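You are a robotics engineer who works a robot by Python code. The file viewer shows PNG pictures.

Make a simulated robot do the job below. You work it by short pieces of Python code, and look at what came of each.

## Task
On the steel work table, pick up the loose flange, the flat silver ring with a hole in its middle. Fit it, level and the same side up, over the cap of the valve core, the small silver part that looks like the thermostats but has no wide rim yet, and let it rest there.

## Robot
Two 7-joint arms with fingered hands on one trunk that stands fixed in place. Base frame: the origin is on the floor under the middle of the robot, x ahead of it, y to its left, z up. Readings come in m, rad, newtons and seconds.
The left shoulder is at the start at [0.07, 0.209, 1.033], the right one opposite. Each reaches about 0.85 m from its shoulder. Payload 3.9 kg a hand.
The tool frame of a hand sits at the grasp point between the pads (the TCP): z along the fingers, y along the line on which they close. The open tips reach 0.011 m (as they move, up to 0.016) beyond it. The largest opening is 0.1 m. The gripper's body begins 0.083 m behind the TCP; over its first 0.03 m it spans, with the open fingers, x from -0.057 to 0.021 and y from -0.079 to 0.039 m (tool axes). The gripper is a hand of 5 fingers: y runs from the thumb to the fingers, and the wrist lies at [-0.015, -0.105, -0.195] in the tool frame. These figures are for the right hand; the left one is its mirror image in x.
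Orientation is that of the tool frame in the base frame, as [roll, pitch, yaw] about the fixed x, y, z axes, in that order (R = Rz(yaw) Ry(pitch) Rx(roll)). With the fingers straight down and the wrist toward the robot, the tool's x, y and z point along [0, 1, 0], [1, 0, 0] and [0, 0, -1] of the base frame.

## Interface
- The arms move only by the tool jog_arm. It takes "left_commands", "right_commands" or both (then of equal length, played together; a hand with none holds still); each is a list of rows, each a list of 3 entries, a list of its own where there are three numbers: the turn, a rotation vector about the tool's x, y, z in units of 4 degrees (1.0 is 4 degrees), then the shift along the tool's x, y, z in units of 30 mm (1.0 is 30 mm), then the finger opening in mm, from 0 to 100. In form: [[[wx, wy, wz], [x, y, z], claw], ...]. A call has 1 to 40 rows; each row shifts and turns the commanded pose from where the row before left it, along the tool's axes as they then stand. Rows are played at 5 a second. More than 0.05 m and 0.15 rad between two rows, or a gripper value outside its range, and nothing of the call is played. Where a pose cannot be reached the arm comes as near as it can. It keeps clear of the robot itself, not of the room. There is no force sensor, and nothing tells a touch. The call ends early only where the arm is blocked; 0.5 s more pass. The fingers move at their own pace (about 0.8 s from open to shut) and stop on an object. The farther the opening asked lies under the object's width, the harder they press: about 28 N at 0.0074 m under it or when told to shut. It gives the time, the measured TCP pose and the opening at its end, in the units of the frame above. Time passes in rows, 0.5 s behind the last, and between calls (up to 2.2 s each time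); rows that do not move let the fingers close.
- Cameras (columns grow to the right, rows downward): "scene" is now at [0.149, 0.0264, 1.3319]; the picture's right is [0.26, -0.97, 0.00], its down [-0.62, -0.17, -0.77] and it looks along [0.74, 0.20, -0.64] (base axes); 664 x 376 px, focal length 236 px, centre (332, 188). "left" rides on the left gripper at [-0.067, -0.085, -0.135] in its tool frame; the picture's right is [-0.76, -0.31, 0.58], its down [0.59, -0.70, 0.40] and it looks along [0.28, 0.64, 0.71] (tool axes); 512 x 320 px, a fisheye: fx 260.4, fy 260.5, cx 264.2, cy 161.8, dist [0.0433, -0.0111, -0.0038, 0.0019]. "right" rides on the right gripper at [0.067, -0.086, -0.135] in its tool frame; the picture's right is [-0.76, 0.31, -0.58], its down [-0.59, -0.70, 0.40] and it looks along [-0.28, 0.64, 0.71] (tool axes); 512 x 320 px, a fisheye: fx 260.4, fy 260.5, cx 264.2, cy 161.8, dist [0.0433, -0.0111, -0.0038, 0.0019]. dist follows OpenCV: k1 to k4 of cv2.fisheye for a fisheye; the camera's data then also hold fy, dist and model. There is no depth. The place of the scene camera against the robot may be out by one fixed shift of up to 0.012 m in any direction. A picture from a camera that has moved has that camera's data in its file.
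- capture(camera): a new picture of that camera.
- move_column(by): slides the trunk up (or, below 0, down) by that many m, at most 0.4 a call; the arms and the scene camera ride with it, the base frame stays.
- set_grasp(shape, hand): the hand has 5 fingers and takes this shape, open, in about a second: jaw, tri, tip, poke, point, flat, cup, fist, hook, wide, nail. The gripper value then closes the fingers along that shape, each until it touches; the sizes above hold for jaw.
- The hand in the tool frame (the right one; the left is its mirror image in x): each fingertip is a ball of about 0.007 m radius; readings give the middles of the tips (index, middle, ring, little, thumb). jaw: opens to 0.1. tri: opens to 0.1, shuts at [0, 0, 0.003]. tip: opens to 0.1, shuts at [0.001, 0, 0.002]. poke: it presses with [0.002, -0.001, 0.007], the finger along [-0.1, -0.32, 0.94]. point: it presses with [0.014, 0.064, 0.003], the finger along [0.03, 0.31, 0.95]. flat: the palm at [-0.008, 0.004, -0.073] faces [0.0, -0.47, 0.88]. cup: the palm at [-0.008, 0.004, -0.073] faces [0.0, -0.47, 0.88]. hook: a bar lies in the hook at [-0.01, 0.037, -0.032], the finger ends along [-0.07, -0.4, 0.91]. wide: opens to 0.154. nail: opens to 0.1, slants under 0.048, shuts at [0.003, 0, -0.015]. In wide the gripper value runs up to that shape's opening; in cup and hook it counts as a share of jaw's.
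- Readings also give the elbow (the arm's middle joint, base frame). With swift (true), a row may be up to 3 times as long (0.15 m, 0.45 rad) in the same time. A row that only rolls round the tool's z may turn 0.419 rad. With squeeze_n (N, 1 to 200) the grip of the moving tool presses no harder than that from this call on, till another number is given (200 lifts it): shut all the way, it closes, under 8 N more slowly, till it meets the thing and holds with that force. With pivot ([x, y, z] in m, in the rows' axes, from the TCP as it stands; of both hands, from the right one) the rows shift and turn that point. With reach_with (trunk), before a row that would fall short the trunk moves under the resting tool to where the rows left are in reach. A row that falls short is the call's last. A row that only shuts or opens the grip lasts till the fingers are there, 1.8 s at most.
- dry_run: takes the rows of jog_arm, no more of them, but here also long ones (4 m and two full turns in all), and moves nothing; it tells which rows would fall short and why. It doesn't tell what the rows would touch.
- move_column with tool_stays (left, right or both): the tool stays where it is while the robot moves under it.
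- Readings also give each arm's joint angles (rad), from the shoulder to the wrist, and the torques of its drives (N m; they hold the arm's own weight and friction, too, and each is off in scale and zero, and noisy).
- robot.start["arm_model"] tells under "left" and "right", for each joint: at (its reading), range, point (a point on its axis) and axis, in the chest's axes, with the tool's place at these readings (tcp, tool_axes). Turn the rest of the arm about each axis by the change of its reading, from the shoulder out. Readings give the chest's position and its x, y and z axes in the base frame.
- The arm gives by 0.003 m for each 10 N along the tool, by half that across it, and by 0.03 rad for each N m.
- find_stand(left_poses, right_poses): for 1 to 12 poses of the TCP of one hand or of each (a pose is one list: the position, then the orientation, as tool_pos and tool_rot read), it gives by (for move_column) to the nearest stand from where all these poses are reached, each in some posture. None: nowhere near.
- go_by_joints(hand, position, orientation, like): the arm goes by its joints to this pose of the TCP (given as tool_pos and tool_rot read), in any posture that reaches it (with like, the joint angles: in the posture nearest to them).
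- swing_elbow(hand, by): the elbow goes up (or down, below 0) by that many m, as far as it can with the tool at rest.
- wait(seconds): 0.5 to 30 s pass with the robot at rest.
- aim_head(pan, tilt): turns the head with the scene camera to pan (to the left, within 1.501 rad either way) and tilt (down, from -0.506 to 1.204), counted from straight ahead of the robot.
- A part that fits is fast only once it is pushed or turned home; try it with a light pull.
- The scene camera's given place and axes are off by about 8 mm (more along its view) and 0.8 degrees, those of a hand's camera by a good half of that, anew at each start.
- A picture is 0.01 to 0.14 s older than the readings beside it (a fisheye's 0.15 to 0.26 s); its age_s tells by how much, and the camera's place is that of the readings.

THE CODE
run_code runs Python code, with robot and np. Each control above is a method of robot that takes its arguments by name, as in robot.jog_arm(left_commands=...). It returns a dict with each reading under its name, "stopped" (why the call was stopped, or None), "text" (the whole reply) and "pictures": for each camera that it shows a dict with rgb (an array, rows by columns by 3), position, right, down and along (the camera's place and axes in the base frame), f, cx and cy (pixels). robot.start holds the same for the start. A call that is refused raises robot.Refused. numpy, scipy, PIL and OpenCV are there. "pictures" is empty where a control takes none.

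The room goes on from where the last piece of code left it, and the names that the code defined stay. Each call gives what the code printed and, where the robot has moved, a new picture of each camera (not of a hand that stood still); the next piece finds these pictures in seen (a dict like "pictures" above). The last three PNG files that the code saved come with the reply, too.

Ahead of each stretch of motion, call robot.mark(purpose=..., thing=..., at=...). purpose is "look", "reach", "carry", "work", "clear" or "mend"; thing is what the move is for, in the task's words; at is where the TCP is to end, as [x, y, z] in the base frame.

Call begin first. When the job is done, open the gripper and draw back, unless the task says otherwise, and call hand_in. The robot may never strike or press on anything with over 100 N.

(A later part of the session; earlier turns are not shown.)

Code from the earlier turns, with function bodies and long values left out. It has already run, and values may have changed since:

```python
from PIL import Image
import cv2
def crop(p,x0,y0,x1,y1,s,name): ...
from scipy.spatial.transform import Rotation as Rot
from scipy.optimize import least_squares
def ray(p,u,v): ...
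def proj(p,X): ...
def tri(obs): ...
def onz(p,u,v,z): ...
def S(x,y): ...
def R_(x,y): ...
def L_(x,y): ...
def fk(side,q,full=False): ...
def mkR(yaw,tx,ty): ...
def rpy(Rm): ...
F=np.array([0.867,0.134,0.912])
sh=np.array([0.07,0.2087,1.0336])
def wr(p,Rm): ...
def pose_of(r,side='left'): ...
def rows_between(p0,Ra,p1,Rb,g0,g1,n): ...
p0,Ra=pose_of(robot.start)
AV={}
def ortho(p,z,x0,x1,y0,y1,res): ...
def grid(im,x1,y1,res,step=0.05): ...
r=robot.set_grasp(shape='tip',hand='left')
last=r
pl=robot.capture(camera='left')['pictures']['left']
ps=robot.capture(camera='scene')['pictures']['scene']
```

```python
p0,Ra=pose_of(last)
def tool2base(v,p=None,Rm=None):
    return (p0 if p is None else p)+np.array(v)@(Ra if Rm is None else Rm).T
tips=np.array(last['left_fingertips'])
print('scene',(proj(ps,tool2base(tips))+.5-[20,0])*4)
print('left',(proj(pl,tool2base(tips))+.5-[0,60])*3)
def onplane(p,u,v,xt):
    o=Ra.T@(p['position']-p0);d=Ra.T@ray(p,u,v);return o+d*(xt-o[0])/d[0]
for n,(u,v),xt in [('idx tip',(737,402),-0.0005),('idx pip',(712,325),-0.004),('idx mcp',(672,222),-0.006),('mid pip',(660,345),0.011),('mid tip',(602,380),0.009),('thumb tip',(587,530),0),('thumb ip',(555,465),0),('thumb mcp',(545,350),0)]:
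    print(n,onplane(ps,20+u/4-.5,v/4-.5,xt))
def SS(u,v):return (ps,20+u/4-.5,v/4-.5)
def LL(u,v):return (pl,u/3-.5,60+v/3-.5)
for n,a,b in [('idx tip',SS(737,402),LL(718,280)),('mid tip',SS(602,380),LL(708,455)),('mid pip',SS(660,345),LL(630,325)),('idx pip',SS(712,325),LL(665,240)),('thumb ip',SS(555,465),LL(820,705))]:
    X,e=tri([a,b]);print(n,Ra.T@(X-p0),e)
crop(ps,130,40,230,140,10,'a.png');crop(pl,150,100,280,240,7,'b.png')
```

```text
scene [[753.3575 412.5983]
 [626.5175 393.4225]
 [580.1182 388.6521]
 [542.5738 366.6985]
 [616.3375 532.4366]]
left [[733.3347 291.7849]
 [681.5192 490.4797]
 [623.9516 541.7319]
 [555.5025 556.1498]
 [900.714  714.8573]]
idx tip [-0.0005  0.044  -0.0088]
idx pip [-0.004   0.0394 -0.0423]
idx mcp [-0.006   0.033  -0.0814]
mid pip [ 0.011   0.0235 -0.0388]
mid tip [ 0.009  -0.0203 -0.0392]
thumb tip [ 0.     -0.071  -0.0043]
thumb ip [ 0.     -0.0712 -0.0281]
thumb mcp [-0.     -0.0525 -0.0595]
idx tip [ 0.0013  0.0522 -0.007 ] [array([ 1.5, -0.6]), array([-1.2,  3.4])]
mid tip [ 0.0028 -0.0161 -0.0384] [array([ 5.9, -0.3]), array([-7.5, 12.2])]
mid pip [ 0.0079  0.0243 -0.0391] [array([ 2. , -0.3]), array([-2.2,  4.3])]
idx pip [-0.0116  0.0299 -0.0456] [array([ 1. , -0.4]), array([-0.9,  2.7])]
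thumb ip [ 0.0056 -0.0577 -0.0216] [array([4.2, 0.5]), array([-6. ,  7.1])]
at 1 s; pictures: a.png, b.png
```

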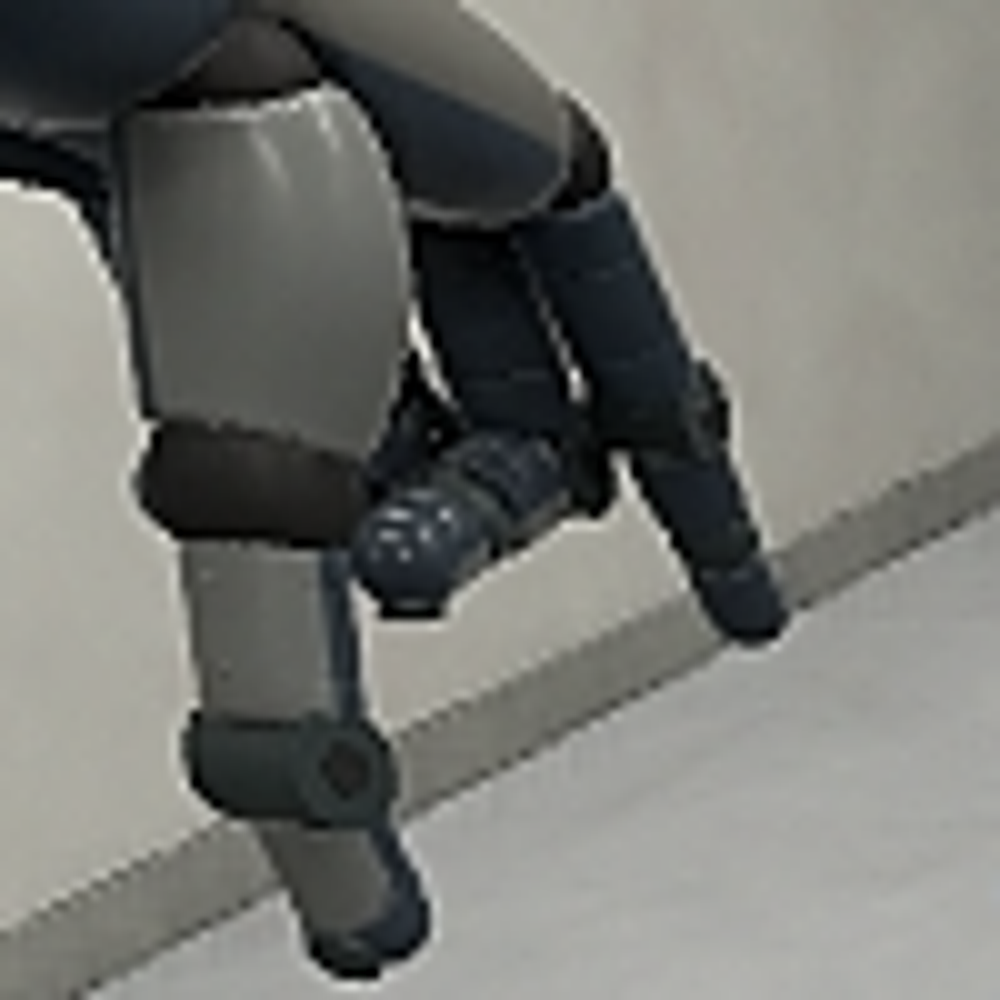

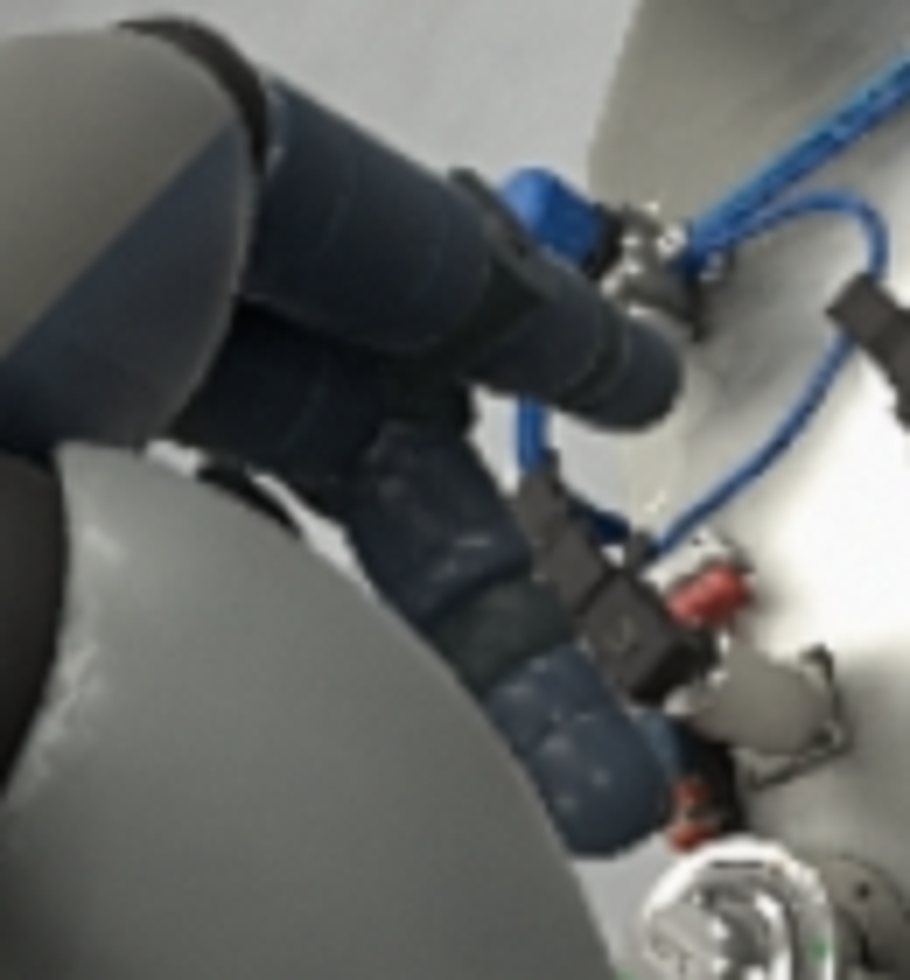

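```python
from scipy.interpolate import CubicSpline, PchipInterpolator
from scipy.spatial.transform import RotationSpline, Slerp
HS=np.array([[0,0.036,0.003,0.007],[0,-0.036,0.003,0.007],[0,-0.05,-0.022,0.012],[0,-0.045,-0.052,0.016],[0,-0.03,-0.085,0.02],
[0.0092,-0.01,-0.031,0.008],[0.0235,-0.014,-0.034,0.008],[0.035,-0.013,-0.041,0.008],[0.011,0.031,-0.032,0.009],[0.028,0.028,-0.035,0.009],[0.043,0.022,-0.045,0.008],
[-0.004,0.044,-0.034,0.009],[0.0,0.03,-0.075,0.015],[0.04,0.02,-0.078,0.018],[0.018,-0.005,-0.095,0.038],[0.015,-0.04,-0.115,0.04],[0.015,-0.06,-0.135,0.042],[0.015,-0.085,-0.17,0.045],[0.015,-0.105,-0.195,0.045],[-0.067,-0.085,-0.135,0.03]])
OB={'stand':(0.763,0.060,0.036,0.997),'standcap':(0.763,0.06,0.016,1.01),'black':(0.697,0.039,0.03,0.982),'mid':(0.685,0.256,0.036,1.002),'midcap':(0.685,0.256,0.016,1.016),'cyl':(0.69,0.37,0.027,1.01),
'cl1':(0.622,0.163,0.014,0.988),'cl2':(0.645,0.175,0.013,0.988),'cl3':(0.67,0.187,0.01,0.988),'cl4':(0.69,0.197,0.01,0.988),
'cm1':(0.622,0.283,0.014,0.988),'cm2':(0.645,0.295,0.013,0.988),'cm3':(0.68,0.313,0.01,0.988),'pin':(0.624,0.037,0.013,0.969),
't3':(0.549,0.296,0.036,0.945),'t3c':(0.549,0.296,0.016,0.957),'t5':(0.553,0.01,0.036,0.957),'blk':(0.528,0.09,0.03,0.935),'blue':(1.0,0.39,0.12,1.5)}
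def clear(p,Rm,skip=()):
    C=p+HS[:,:3]@Rm.T;out=[]
    for n,(x,y,r_,zt) in OB.items():
        if n in skip:continue
        dh=np.maximum(np.hypot(C[:,0]-x,C[:,1]-y)-r_,0);dz=np.maximum(C[:,2]-zt,0)
        d=np.hypot(dh,dz)-HS[:,3];i=d.argmin();out.append((round(d[i],3),n,int(i)))
    return sorted(out)[:3]
def poses_to_rows(pc,Rc,poses):
    rows=[]
    for p,Rm,g in poses:
        rv=Rot.from_matrix(Rc.T@Rm).as_rotvec();dp=Rc.T@(p-pc)
        assert np.linalg.norm(rv)<0.149 and np.linalg.norm(dp)<0.0499,(rv,dp)
        rows.append([[float(a) for a in np.degrees(rv)/4],[float(a) for a in dp/0.03],float(g)]);pc,Rc=p,Rm
    return rows
def path(wps,n,ease=True):
    # wps: list of (p,R,g); smooth through them
    Ps=np.array([w[0] for w in wps]);Rs=Rot.from_matrix([w[1] for w in wps]);G=[w[2] for w in wps]
    d=[0]+[max(np.linalg.norm(Ps[i+1]-Ps[i]),0.25*(Rs[i].inv()*Rs[i+1]).magnitude(),1e-5) for i in range(len(wps)-1)]
    s=np.cumsum(d)/sum(d);t=np.arange(1,n+1)/n
    if ease:t=0.4*t+0.6*(3*t**2-2*t**3)
    t=np.clip(t,0,1);s[-1]=1
    pp=PchipInterpolator(s,Ps)(t);rr=Slerp(s,Rs)(t).as_matrix();gg=np.interp(t,s,G)
    return list(zip(pp,rr,gg))
G=np.array([0.869,0.135,0.913])
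for yaw in [44,48,52]:
  for b in [-40,-42,-44,-46]:
    Rm=mkR(yaw,0,b);w=wr(G,Rm)
    print(yaw,b,np.linalg.norm(w-sh).round(4),w,clear(G,Rm),(G+HS[:,:3]@Rm.T-np.outer(HS[:,3],[0,0,1]))[5:11,2].min().round(4))
Rg=mkR(48,0,-43)
H1=np.array([0.835,0.14,0.985])
ps_=path([(p0,Ra,100),(np.array([0.74,0.175,1.08]),Rg,62),(H1,Rg,62)],16)
for p,Rm,g in ps_:print(p,clear(p,Rm)[0])
ps2=ps_+path([(H1,Rg,62),(G+[0,0,0.02],Rg,62),(G,Rg,62)],5)
print(robot.dry_run(left_commands=poses_to_rows(p0,Ra,ps2))['text'])
```

```text
44 -40 0.6306 [0.6984 0.1605 1.0527] [(np.float64(0.014), 'cl4', 17), (np.float64(0.022), 'cl3', 17), (np.float64(0.027), 'mid', 17)] 0.9118
44 -42 0.6268 [0.6951 0.1639 1.0479] [(np.float64(0.009), 'cl4', 17), (np.float64(0.016), 'cl3', 17), (np.float64(0.022), 'mid', 17)] 0.9097
44 -44 0.6233 [0.6919 0.1673 1.0429] [(np.float64(0.003), 'cl4', 17), (np.float64(0.011), 'cl3', 17), (np.float64(0.017), 'mid', 17)] 0.9075
44 -46 0.62 [0.6888 0.1705 1.0377] [(np.float64(-0.003), 'cl4', 17), (np.float64(0.005), 'cl3', 17), (np.float64(0.012), 'mid', 17)] 0.9053
48 -40 0.6302 [0.6971 0.1485 1.0527] [(np.float64(0.019), 'cl4', 17), (np.float64(0.019), 'stand', 16), (np.float64(0.025), 'cl3', 17)] 0.9118
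48 -42 0.6263 [0.6935 0.1517 1.0479] [(np.float64(0.013), 'cl4', 17), (np.float64(0.019), 'cl3', 17), (np.float64(0.021), 'stand', 16)] 0.9097
48 -44 0.6225 [0.6901 0.1548 1.0429] [(np.float64(0.007), 'cl4', 17), (np.float64(0.013), 'cl3', 17), (np.float64(0.021), 'cl2', 18)] 0.9075
48 -46 0.6189 [0.6868 0.1578 1.0377] [(np.float64(0.001), 'cl4', 17), (np.float64(0.007), 'cl3', 17), (np.float64(0.014), 'cl2', 18)] 0.9053
52 -40 0.631 [0.6965 0.1365 1.0527] [(np.float64(0.012), 'stand', 16), (np.float64(0.025), 'cl4', 17), (np.float64(0.025), 'standcap', 19)] 0.9118
52 -42 0.6268 [0.6928 0.1395 1.0479] [(np.float64(0.013), 'stand', 16), (np.float64(0.019), 'cl4', 17), (np.float64(0.023), 'cl3', 17)] 0.9097
52 -44 0.6227 [0.6891 0.1423 1.0429] [(np.float64(0.014), 'cl4', 17), (np.float64(0.015), 'stand', 16), (np.float64(0.017), 'cl3', 17)] 0.9075
52 -46 0.6189 [0.6856 0.145  1.0377] [(np.float64(0.008), 'cl4', 17), (np.float64(0.011), 'cl3', 17), (np.float64(0.017), 'cl2', 18)] 0.9053
[0.4677 0.3352 1.1752] (np.float64(0.213), 'cm1', 0)
[0.4872 0.3216 1.174 ] (np.float64(0.201), 'cm1', 0)
[0.5109 0.3054 1.1711] (np.float64(0.187), 'cm1', 0)
[0.5379 0.2874 1.166 ] (np.float64(0.174), 'cm1', 0)
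[0.5673 0.2684 1.1585] (np.float64(0.152), 'midcap', 0)
[0.5981 0.2494 1.1484] (np.float64(0.131), 'midcap', 0)
[0.6295 0.2309 1.1361] (np.float64(0.113), 'midcap', 0)
[0.6608 0.2135 1.1219] (np.float64(0.098), 'midcap', 0)
[0.6913 0.1977 1.1066] (np.float64(0.089), 'midcap', 0)
[0.7205 0.1837 1.0909] (np.float64(0.074), 'midcap', 10)
[0.7478 0.1717 1.0753] (np.float64(0.06), 'midcap', 10)
[0.7721 0.1617 1.056 ] (np.float64(0.057), 'mid', 10)
[0.7933 0.1536 1.0347] (np.float64(0.039), 'stand', 1)
[0.811  0.1474 1.0144] (np.float64(0.025), 'stand', 1)
[0.825  0.143  0.9974] (np.float64(0.016), 'stand', 2)
[0.835 0.14  0.985] (np.float64(0.012), 'stand', 2)
every row is in reach
left fingertips at the last pose, as now bent (base frame): [[0.907, 0.177, 0.914], [0.842, 0.146, 0.929], [0.829, 0.153, 0.923], [0.821, 0.162, 0.919], [0.833, 0.092, 0.911]]
at 1 s; pictures: scene
```

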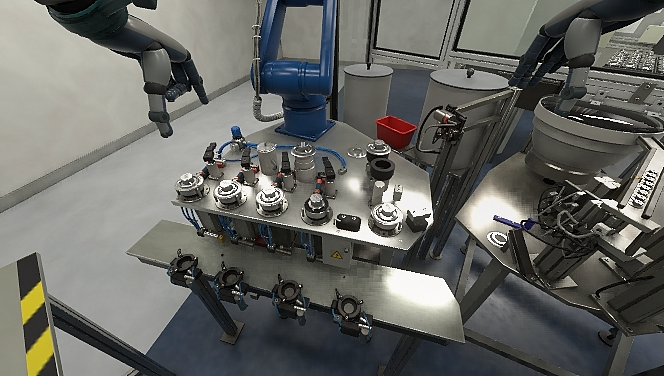

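```python
Rg=mkR(50,0,-44)
H1=np.array([0.845,0.148,0.995])
pl_=path([(p0,Ra,100),(np.array([0.75,0.185,1.09]),Rg,60),(H1,Rg,60)],16)
print(min(clear(p,Rm)[0] for p,Rm,g in pl_))
rows=poses_to_rows(p0,Ra,pl_)
print(robot.dry_run(left_commands=rows)['text'])
robot.mark(purpose='reach',thing='flange',at=[0.869,0.135,0.913])
last=robot.jog_arm(left_commands=rows);print(last['text'])
cp,cR=H1.copy(),Rg.copy()
pm,Rm_=pose_of(last);print(pm-cp,Rot.from_matrix(cR.T@Rm_).as_rotvec())
```

```text
(np.float64(0.025), 'stand', 2)
every row is in reach
left fingertips at the last pose, as now bent (base frame): [[0.881, 0.191, 0.996], [0.818, 0.158, 1.011], [0.804, 0.164, 1.004], [0.795, 0.173, 1.001], [0.81, 0.103, 0.993]]
time: 4.6
left_tool_pos: [0.8455, 0.1501, 0.9952]
left_tool_rot: [-3.141, 0.771, 2.446]
left_finger_gap: 0.0627
left_shape: tip
left_fingertips: [[-0.0001, 0.0367, 0.0037], [0.0085, -0.0115, -0.0329], [0.0243, -0.0172, -0.0412], [0.0333, -0.0161, -0.0488], [-0.0003, -0.0382, 0.0029]]
left_joint angles: [1.908, 0.281, 1.084, 0.744, -1.45, -0.89, 2.03]
left_joint torques: [21.44, -0.02, 4.3, -3.64, -0.6, 0.47, 0.03]
left_elbow: [0.3426, 0.2618, 1.1133]
right_tool_pos: [0.5971, -0.1719, 1.2076]
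right_tool_rot: [-3.141, 0.0, 1.782]
right_finger_gap: 0.0999
right_shape: jaw
right_fingertips: [[0.0056, 0.0555, 0.0007], [-0.011, 0.0567, 0.0043], [-0.0275, 0.057, 0.0], [-0.0428, 0.0528, -0.0205], [-0.0001, -0.0575, 0.0032]]
right_joint angles: [2.854, 0.171, 0.26, 1.096, 0.185, -1.361, 0.321]
right_joint torques: [12.87, -0.68, 2.32, -6.92, 0.05, 0.61, -0.07]
right_elbow: [0.1798, -0.2518, 1.3006]
left joints allow a turn about the tool's z of: [0.698, -0.175]
trunk travel left (down, up): [-0.675, 0.165]
chest position: [-0.0005, -0.0002, 1.0333]
chest axes: [[1.0, 0.0, -0.0001], [0.0, 1.0, 0.0], [0.0001, 0.0, 1.0]]
head pan, tilt: [0.26, 0.695]
[0.0005 0.0021 0.0002] [-0.0012 -0.0031 -0.0018]
at 5 s; pictures: scene, left
```

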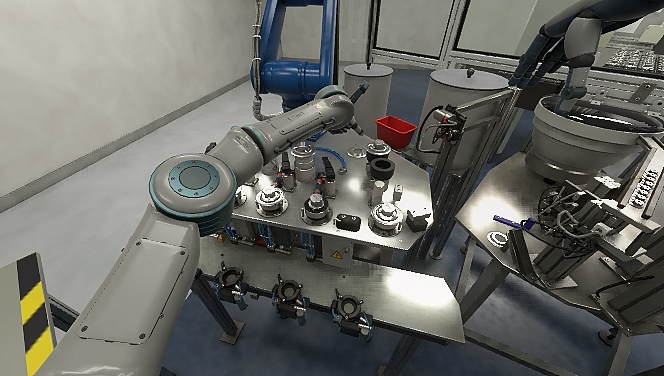

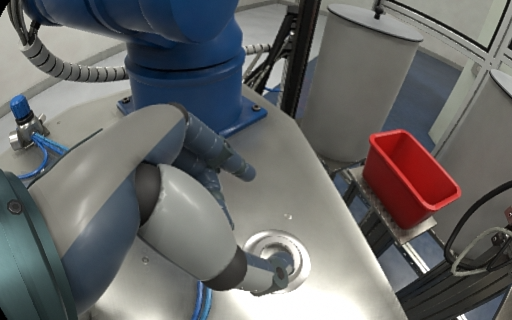

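```python
def still(c,n=5):
    rs=[robot.capture(camera=c) for i in range(n+1)][1:]
    ims=[r['pictures'][c] for r in rs]
    p=dict(ims[-1]);p['rgb']=np.round(np.mean([i['rgb'] for i in ims],0)).astype(np.uint8);p['r']=rs[-1]
    return p
V1=still('left');VS1=still('scene');VR1=still('right')
print(V1['r']['text'])
print({k:V1[k] for k in ['position','right','down','along']})
crop(V1,220,200,330,310,9,'a.png');crop(VS1,200,60,420,240,5,'b.png');crop(VR1,0,0,260,200,4,'c.png')
```

```text
taken
{'position': array([0.7554, 0.1108, 1.1383]), 'right': array([ 0.5253, -0.8434,  0.1127]), 'down': array([-0.5637, -0.4442, -0.6964]), 'along': array([ 0.6374,  0.3023, -0.7088])}
at 5 s; pictures: a.png, b.png, c.png
```

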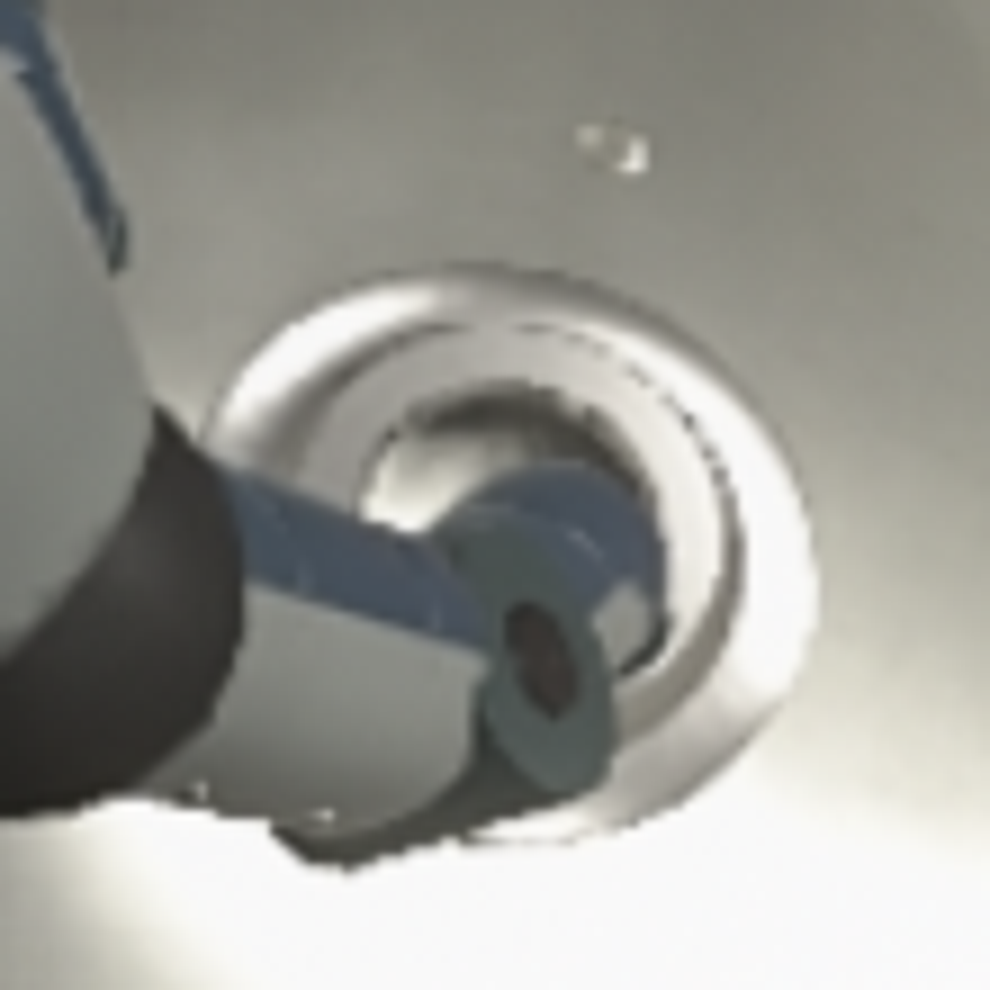

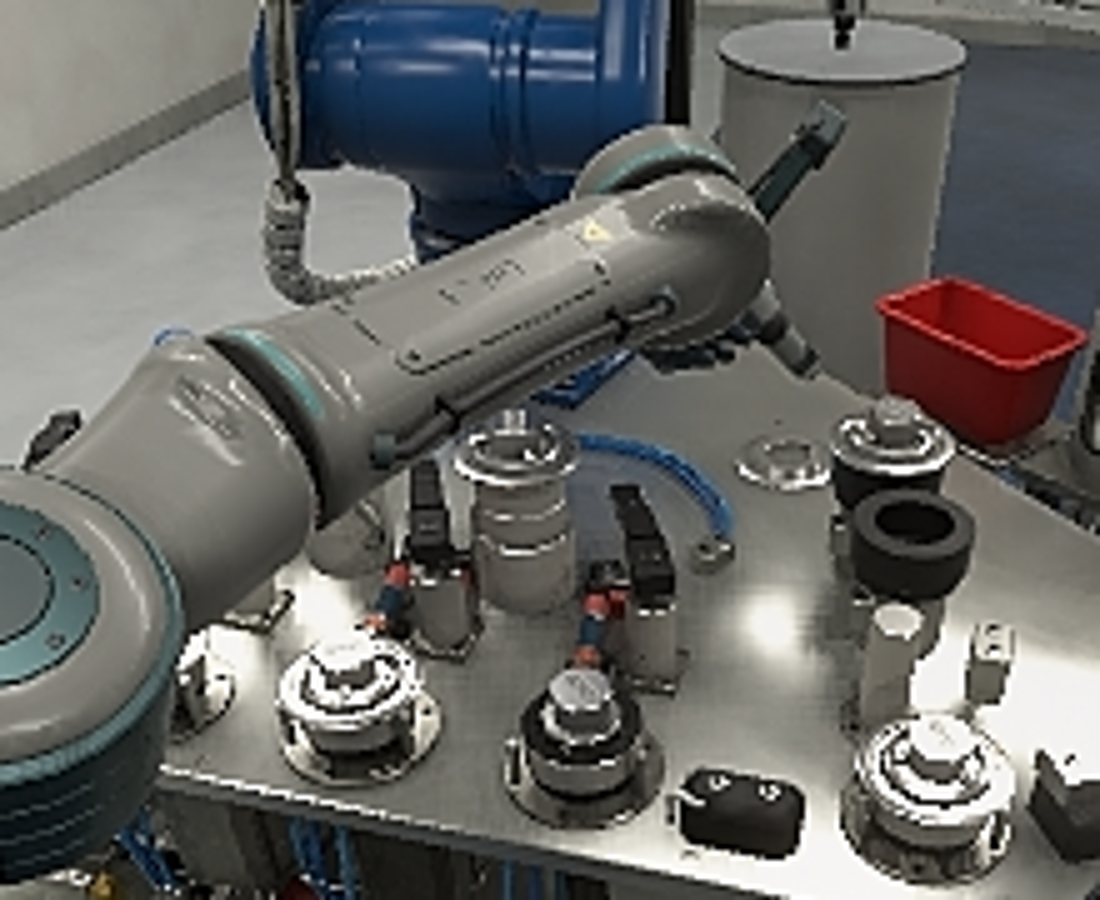

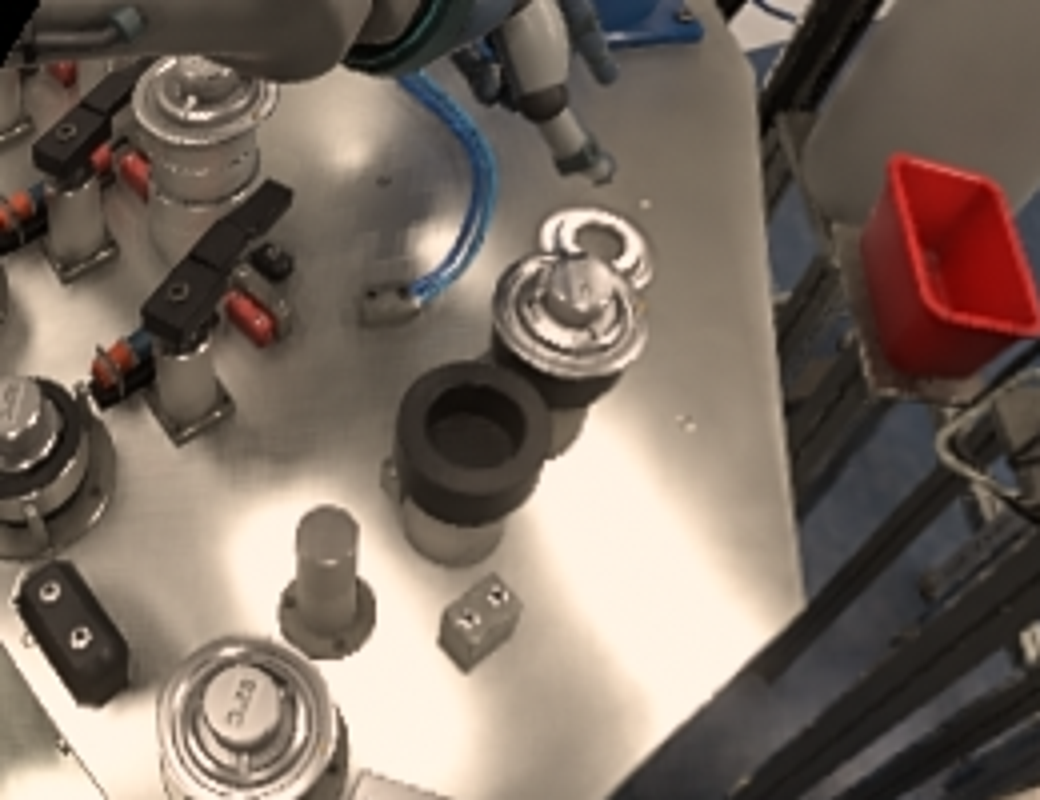

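```python
crop(V1,0,0,512,320,3,'a.png');crop(AV['left'],200,0,512,200,5,'b.png');crop(AV['right'],100,0,400,150,5,'c.png')
```

```text
at 5 s; pictures: a.png, b.png, c.png
```

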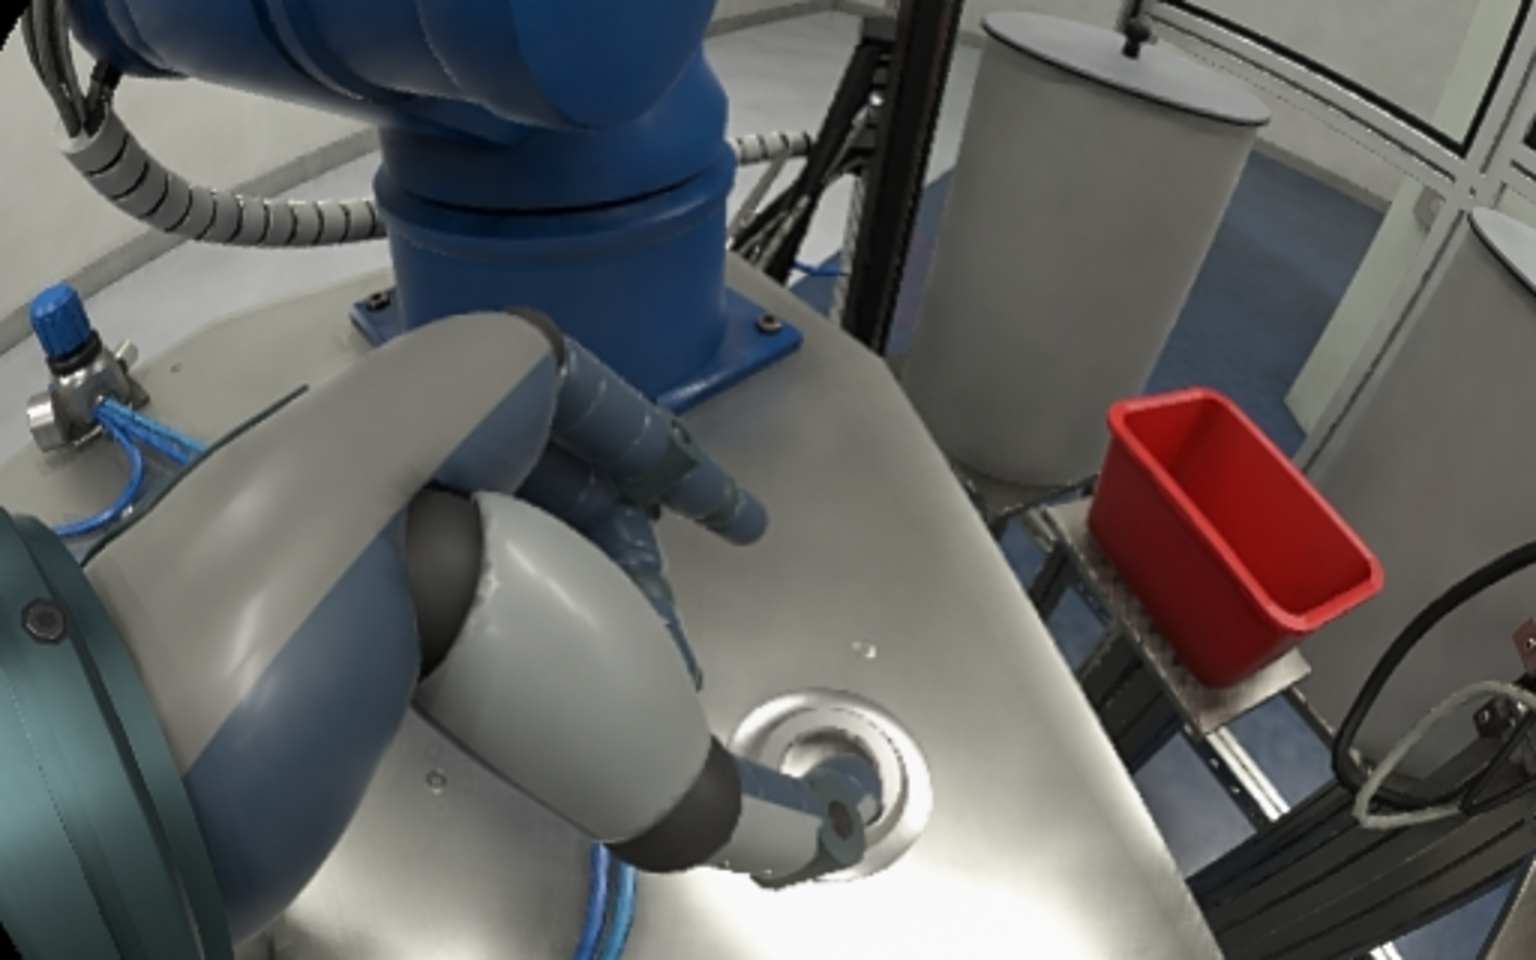

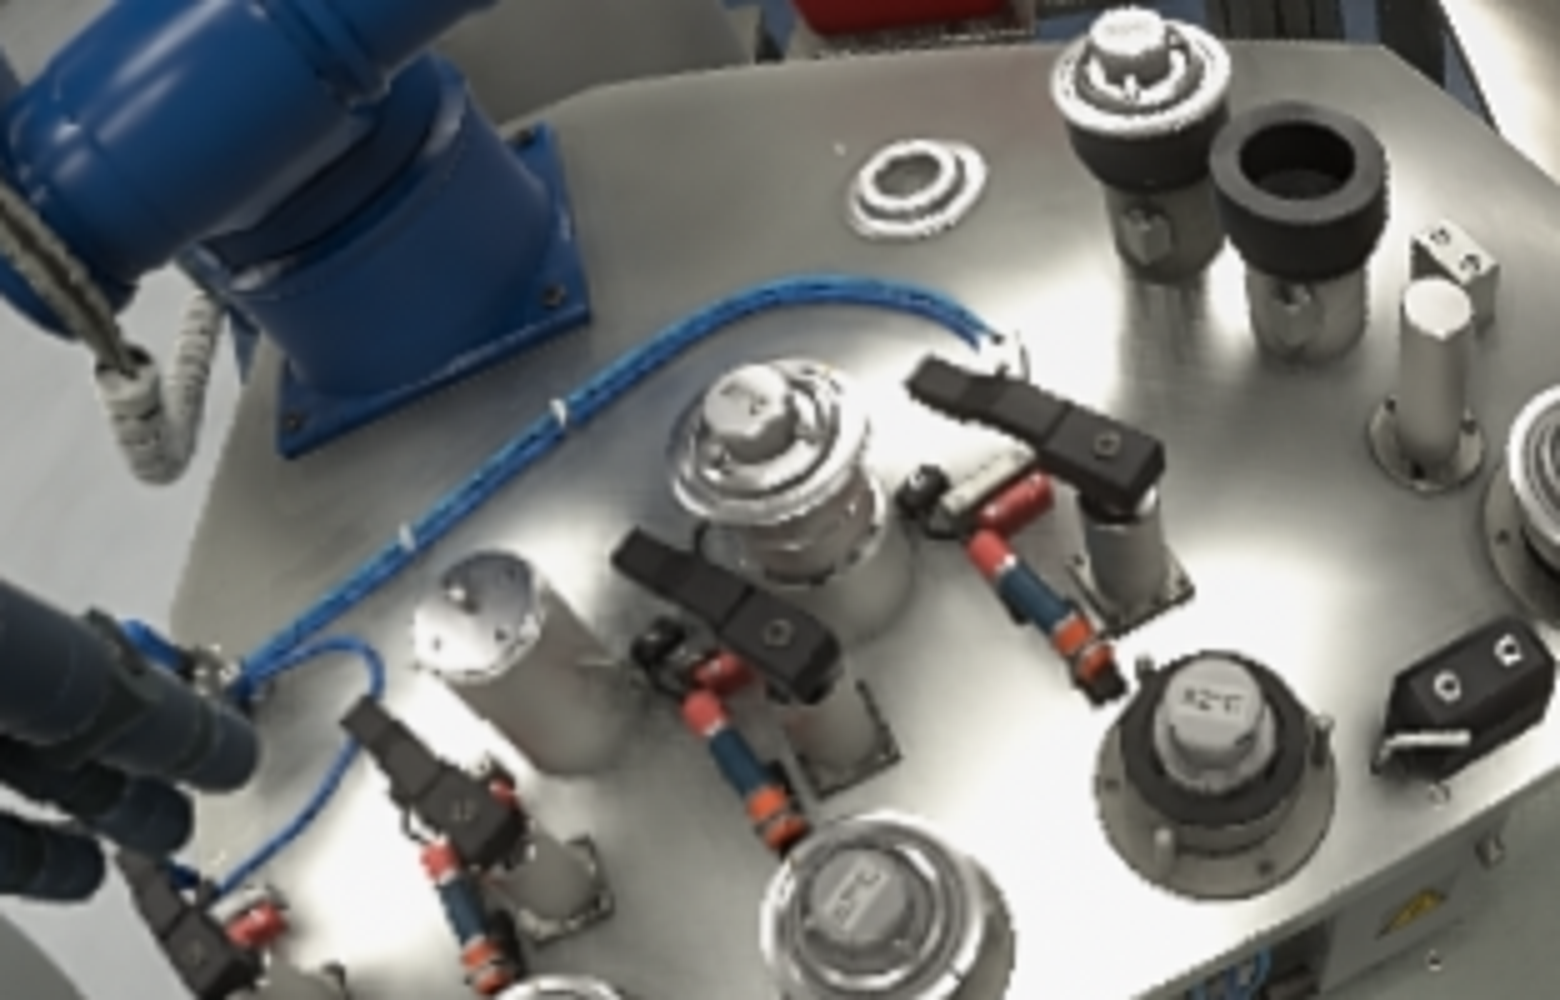

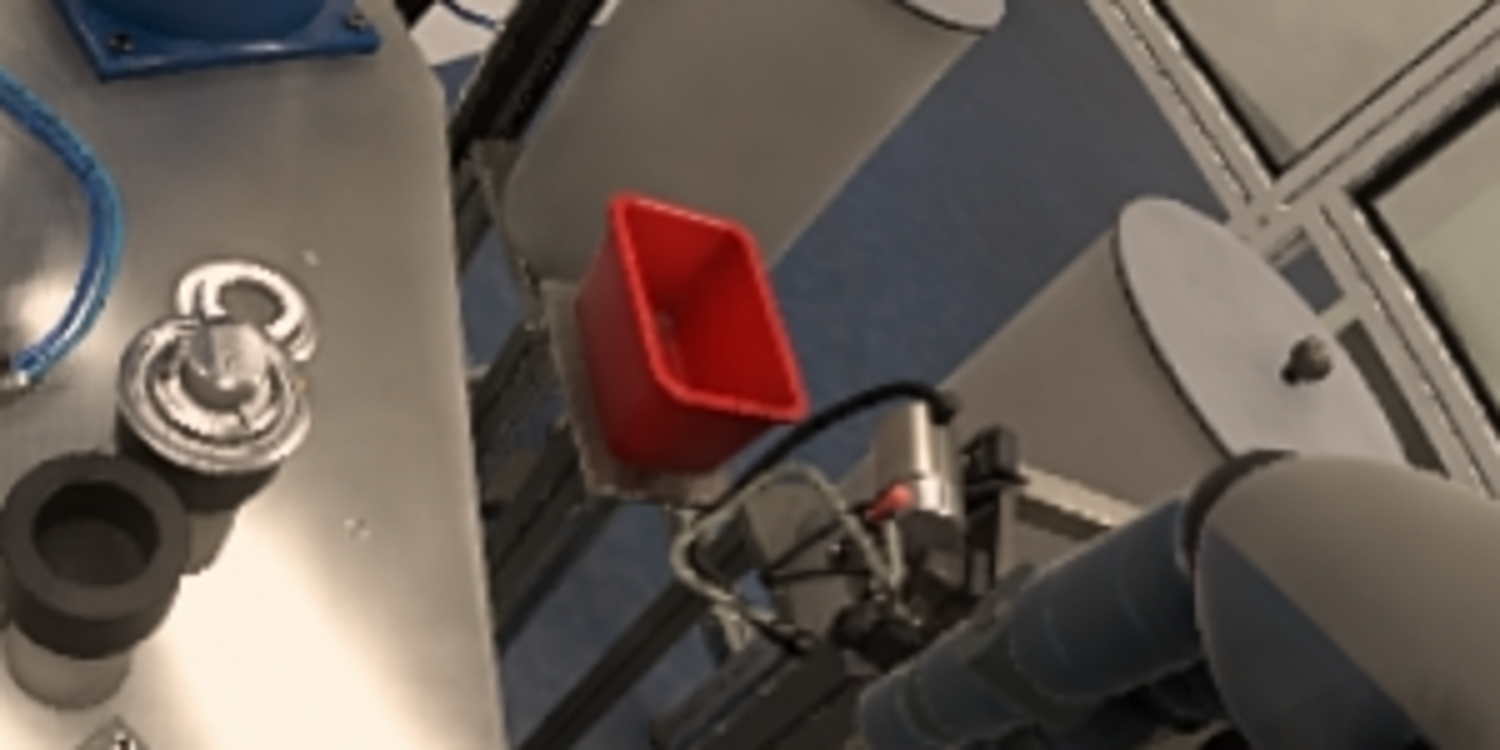

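```python
L0,R0v,S0=AV['left'],AV['right'],AV['scene']
VIEWS={'L0':('left',L0),'R0':('right',R0v),'S0':('scene',S0),'V1':('left',V1)}
def adj(p,e):
    A=np.array([p['right'],p['down'],p['along']]).T
    U,_,Vt=np.linalg.svd(A);A=U@Vt
    B=A@Rot.from_rotvec(e[3:6]).as_matrix();q=dict(p)
    q['position']=p['position']+A@e[:3];q['right'],q['down'],q['along']=B.T
    return q
def px(x,y,x0,y0,s):return (x0+x/s-.5,y0+y/s-.5)
l5=lambda x,y:('L0',)+px(x,y,200,0,5)
l4=lambda x,y:('L0',)+px(x,y,220,0,4)
r5=lambda x,y:('R0',)+px(x,y,100,0,5)
r4=lambda x,y:('R0',)+px(x,y,0,0,4)
s4=lambda x,y:('S0',)+px(x,y,160,100,4)
v3=lambda x,y:('V1',)+px(x,y,0,0,3)
v9=lambda x,y:('V1',)+px(x,y,220,200,9)
PTS={'scrA':[v3(866,650),l5(837,150),r5(308,257)],
'scrB':[v3(436,781),r4(384,182)],
'bl1':[v3(768,321),l5(526,138),r5(356,20),s4(689,88)],
'bl2':[l5(555,294),r5(122,42),s4(613,147)],
'bl3':[v3(377,299),l5(292,420)],
'wdot':[v3(1473,189),r5(1264,220)],
'wcor':[v3(1464,157),r5(1284,175)],
'tray':[v3(1205,735),r5(590,490)],
'bs1':[s4(735,467),r4(52,591),l5(1447,686)],
'bs2':[s4(777,472),r4(82,637),l5(1508,650)],
'cls':[r4(179,290),l5(1106,443)],
'cls3':[r4(66,131),l5(778,632)],
'pin':[s4(878,338),r4(329,533),l5(1436,307)],
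'blk':[s4(891,257),r4(475,420),l5(1297,158)],
'h1':[r4(470,622),l5(1470,263)],'h2':[r4(500,597),l5(1439,236)],
'ts':[r4(65,745),l5(1438,795),s4(713,524)],
}
l16=lambda x,y:('L0',)+px(x,y,360,15,16)
r14=lambda x,y:('R0',)+px(x,y,115,40,14)
CIRC={'out':[v9(*a) for a in [(205,440),(240,375),(300,315),(380,278),(470,265),(560,272),(650,305),(730,370),(790,460),(818,560),(812,650),(780,720),(720,780),(640,825),(560,843),(480,843)]]+[l16(*a) for a in [(150,420),(175,490),(250,528),(350,528),(450,495),(540,425),(600,330),(585,255),(520,210)]]+[r14(*a) for a in [(280,280),(300,215),(360,180),(680,400),(665,340)]],
'hubtop':[v9(*a) for a in [(305,480),(335,410),(385,355),(450,328),(530,328),(600,352),(670,405),(715,480),(728,560),(712,630),(675,685),(625,715)]]+[l16(*a) for a in [(190,350),(215,405),(300,432),(400,415),(470,370),(500,300),(465,235),(380,205),(280,230),(215,285)]]+[r14(*a) for a in [(358,270),(380,200),(450,170),(540,190),(620,255),(642,320),(610,380)]],
'hole':[v9(*a) for a in [(360,505),(375,455),(410,410),(460,388),(520,383),(580,403),(630,455),(668,600),(660,645),(625,675)]]+[l16(*a) for a in [(235,345),(265,385),(330,395),(400,365),(448,305),(425,258),(370,245),(280,278)]]+[r14(*a) for a in [(398,270),(420,230),(480,217),(545,245),(588,300),(570,340)]],
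'hubbase':[v9(*a) for a in [(740,520),(745,590),(730,650),(690,710),(620,750),(275,460),(310,395)]]+[l16(*a) for a in [(185,410),(240,460),(330,468),(420,445),(490,395),(528,320)]]}
def circ_res(cam,uv,c,rad):
    X=onz(cam,uv[0],uv[1],c[2]);d=X[:2]-c[:2];d/=np.linalg.norm(d)
    Y=np.r_[c[:2]+rad*d,c[2]];T=np.r_[-d[1],d[0],0]*1e-3
    a,b=proj(cam,np.array([Y,Y+T]));t=(b-a)/np.linalg.norm(b-a)
    return (uv[0]-a[0])*t[1]-(uv[1]-a[1])*t[0]
def cams_of(x):
    E={'left':x[0:6],'right':x[6:12],'scene':x[12:18]}
    return {k:adj(v,E[c]) for k,(c,v) in VIEWS.items()}
sig=np.r_[[.003]*3,[.005]*3,[.003]*3,[.005]*3,[.007,.007,.009],[.009]*3]
names=list(PTS)
def resid(x):
    C=cams_of(x);res=list(x[:18]/sig)
    cx,cy,z1,z2,z3,r1,r2,r3,r4_=x[18:27]
    for n,(z,rad) in {'out':(z1,r1),'hubtop':(z2,r2),'hole':(z2,r3),'hubbase':(z3,r4_)}.items():
        for k,u,v in CIRC[n]:res.append(circ_res(C[k],(u,v),np.array([cx,cy,z]),rad)/0.7)
    for i,n in enumerate(names):
        X=x[27+3*i:30+3*i]
        for k,u,v in PTS[n]:res+=list((proj(C[k],X)[0]-[u,v])/0.5)
    return np.array(res)
x0=np.r_[np.zeros(18),0.869,0.135,0.902,0.912,0.904,0.035,0.023,0.017,0.025,np.concatenate([tri([(VIEWS[k][1],u,v) for k,u,v in PTS[n]])[0] for n in names])]
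sol=least_squares(resid,x0,loss='soft_l1',x_scale=0.01);x=sol.x
sd=np.sqrt(np.diag(np.linalg.inv(sol.jac.T@sol.jac)))
print('cost',sol.cost,len(sol.fun));print(x[:18].reshape(3,6));print(sd[:18].reshape(3,6));print('flange',x[18:27],sd[18:27])
C=cams_of(x)
for i,n in enumerate(names):print(n,x[27+3*i:30+3*i],[(k,np.round(proj(C[k],x[27+3*i:30+3*i])[0]-[u,v],1)) for k,u,v in PTS[n]])
XB=x.copy()
pm,Rm_=pose_of(last);tips=np.array(last['left_fingertips'])
print('tips V1',(proj(C['V1'],tool2base(tips,pm,Rm_))+.5)*3,(proj(V1,tool2base(tips,pm,Rm_))+.5)*3)
print('tips R',(proj(C['R0'],tool2base(tips,pm,Rm_))+.5)*4)
```

```text
cost 95.90071926370612 200
[[ 0.0023 -0.0004 -0.0034  0.      0.0117  0.0011]
 [-0.      0.001   0.0041 -0.0117 -0.0014  0.0017]
 [ 0.0014 -0.0047  0.0087  0.0022  0.0002 -0.0131]]
[[0.0022 0.0021 0.0041 0.003  0.0045 0.0036]
 [0.0023 0.0025 0.0043 0.0046 0.0039 0.0036]
 [0.004  0.0043 0.0066 0.0056 0.0061 0.0089]]
flange [0.862  0.1269 0.9069 0.9123 0.9083 0.0345 0.0235 0.0166 0.0263] [0.0035 0.0018 0.0043 0.0043 0.0043 0.0004 0.0003 0.0003 0.0004]
scrA [0.9156 0.1417 0.9036] [('V1', array([-0.2,  0.1])), ('L0', array([-0. , -0.1])), ('R0', array([0.7, 0. ]))]
scrB [0.7865 0.23   0.9017] [('V1', array([-0.2, -0. ])), ('R0', array([0.4, 0.3]))]
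bl1 [1.0486 0.2716 0.9202] [('V1', array([0.1, 0.2])), ('L0', array([-0.2, -0.3])), ('R0', array([-0.1,  0. ])), ('S0', array([-0.5, -0. ]))]
bl2 [0.9062 0.2992 0.9201] [('L0', array([-0.1,  0.2])), ('R0', array([-0.1, -0. ])), ('S0', array([ 1. , -0.1]))]
bl3 [0.9386 0.4535 0.9177] [('V1', array([ 0., -0.])), ('L0', array([0.1, 0. ]))]
wdot [ 1.6258 -0.1689  1.0346] [('V1', array([-0. ,  0.1])), ('R0', array([ 0.1, -0.2]))]
wcor [ 1.6703 -0.1571  1.0568] [('V1', array([-0. , -0.5])), ('R0', array([-0.2,  1.8]))]
tray [ 1.0122 -0.0189  0.8365] [('V1', array([-0.,  0.])), ('R0', array([ 0., -0.]))]
bs1 [0.5257 0.0981 0.9397] [('S0', array([-0. , -0.6])), ('R0', array([-0. ,  0.3])), ('L0', array([-0.1,  0.1]))]
bs2 [0.5259 0.0743 0.9404] [('S0', array([-0.2, -0.1])), ('R0', array([-0. ,  0.2])), ('L0', array([-0. , -0.1]))]
cls [0.6263 0.158  0.9834] [('R0', array([ 0., -0.])), ('L0', array([0., 0.]))]
cls3 [0.6217 0.275  0.9825] [('R0', array([-0.,  0.])), ('L0', array([-0., -0.]))]
pin [0.6201 0.0333 0.9739] [('S0', array([-0.2, -0.2])), ('R0', array([0. , 0.2])), ('L0', array([-0., -0.]))]
blk [0.6914 0.0351 0.9854] [('S0', array([-0.3,  0.2])), ('R0', array([-0. ,  0.1])), ('L0', array([-0. , -0.3]))]
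h1 [ 0.6549 -0.0168  0.9368] [('R0', array([ 0.1, -0.2])), ('L0', array([0.2, 0.2]))]
h2 [ 0.672  -0.016   0.9366] [('R0', array([ 0.1, -0.1])), ('L0', array([0.1, 0.1]))]
ts [0.5161 0.0978 0.8828] [('R0', array([ -0.1, -19.7])), ('L0', array([0., 0.])), ('S0', array([3.7, 4.5]))]
tips V1 [[732.6124 515.9926]
 [648.3768 654.2643]
 [567.7543 709.6127]
 [507.1312 717.5223]
 [832.4752 780.8012]] [[750.003  514.862 ]
 [666.346  655.9861]
 [583.5936 712.6034]
 [521.3441 720.622 ]
 [853.6045 785.1104]]
tips R [[601.6109  72.6711]
 [546.8985  87.4862]
 [508.4286  96.293 ]
 [484.1626  91.7588]
 [595.9286 165.9557]]
at 5 s; pictures: none, as the robot has not moved
```

```python
crop(V1,215,140,275,200,14,'a.png');crop(VR1,110,0,170,55,16,'b.png');crop(VS1,320,110,380,150,16,'c.png')
```

```text
at 5 s; pictures: a.png, b.png, c.png
```

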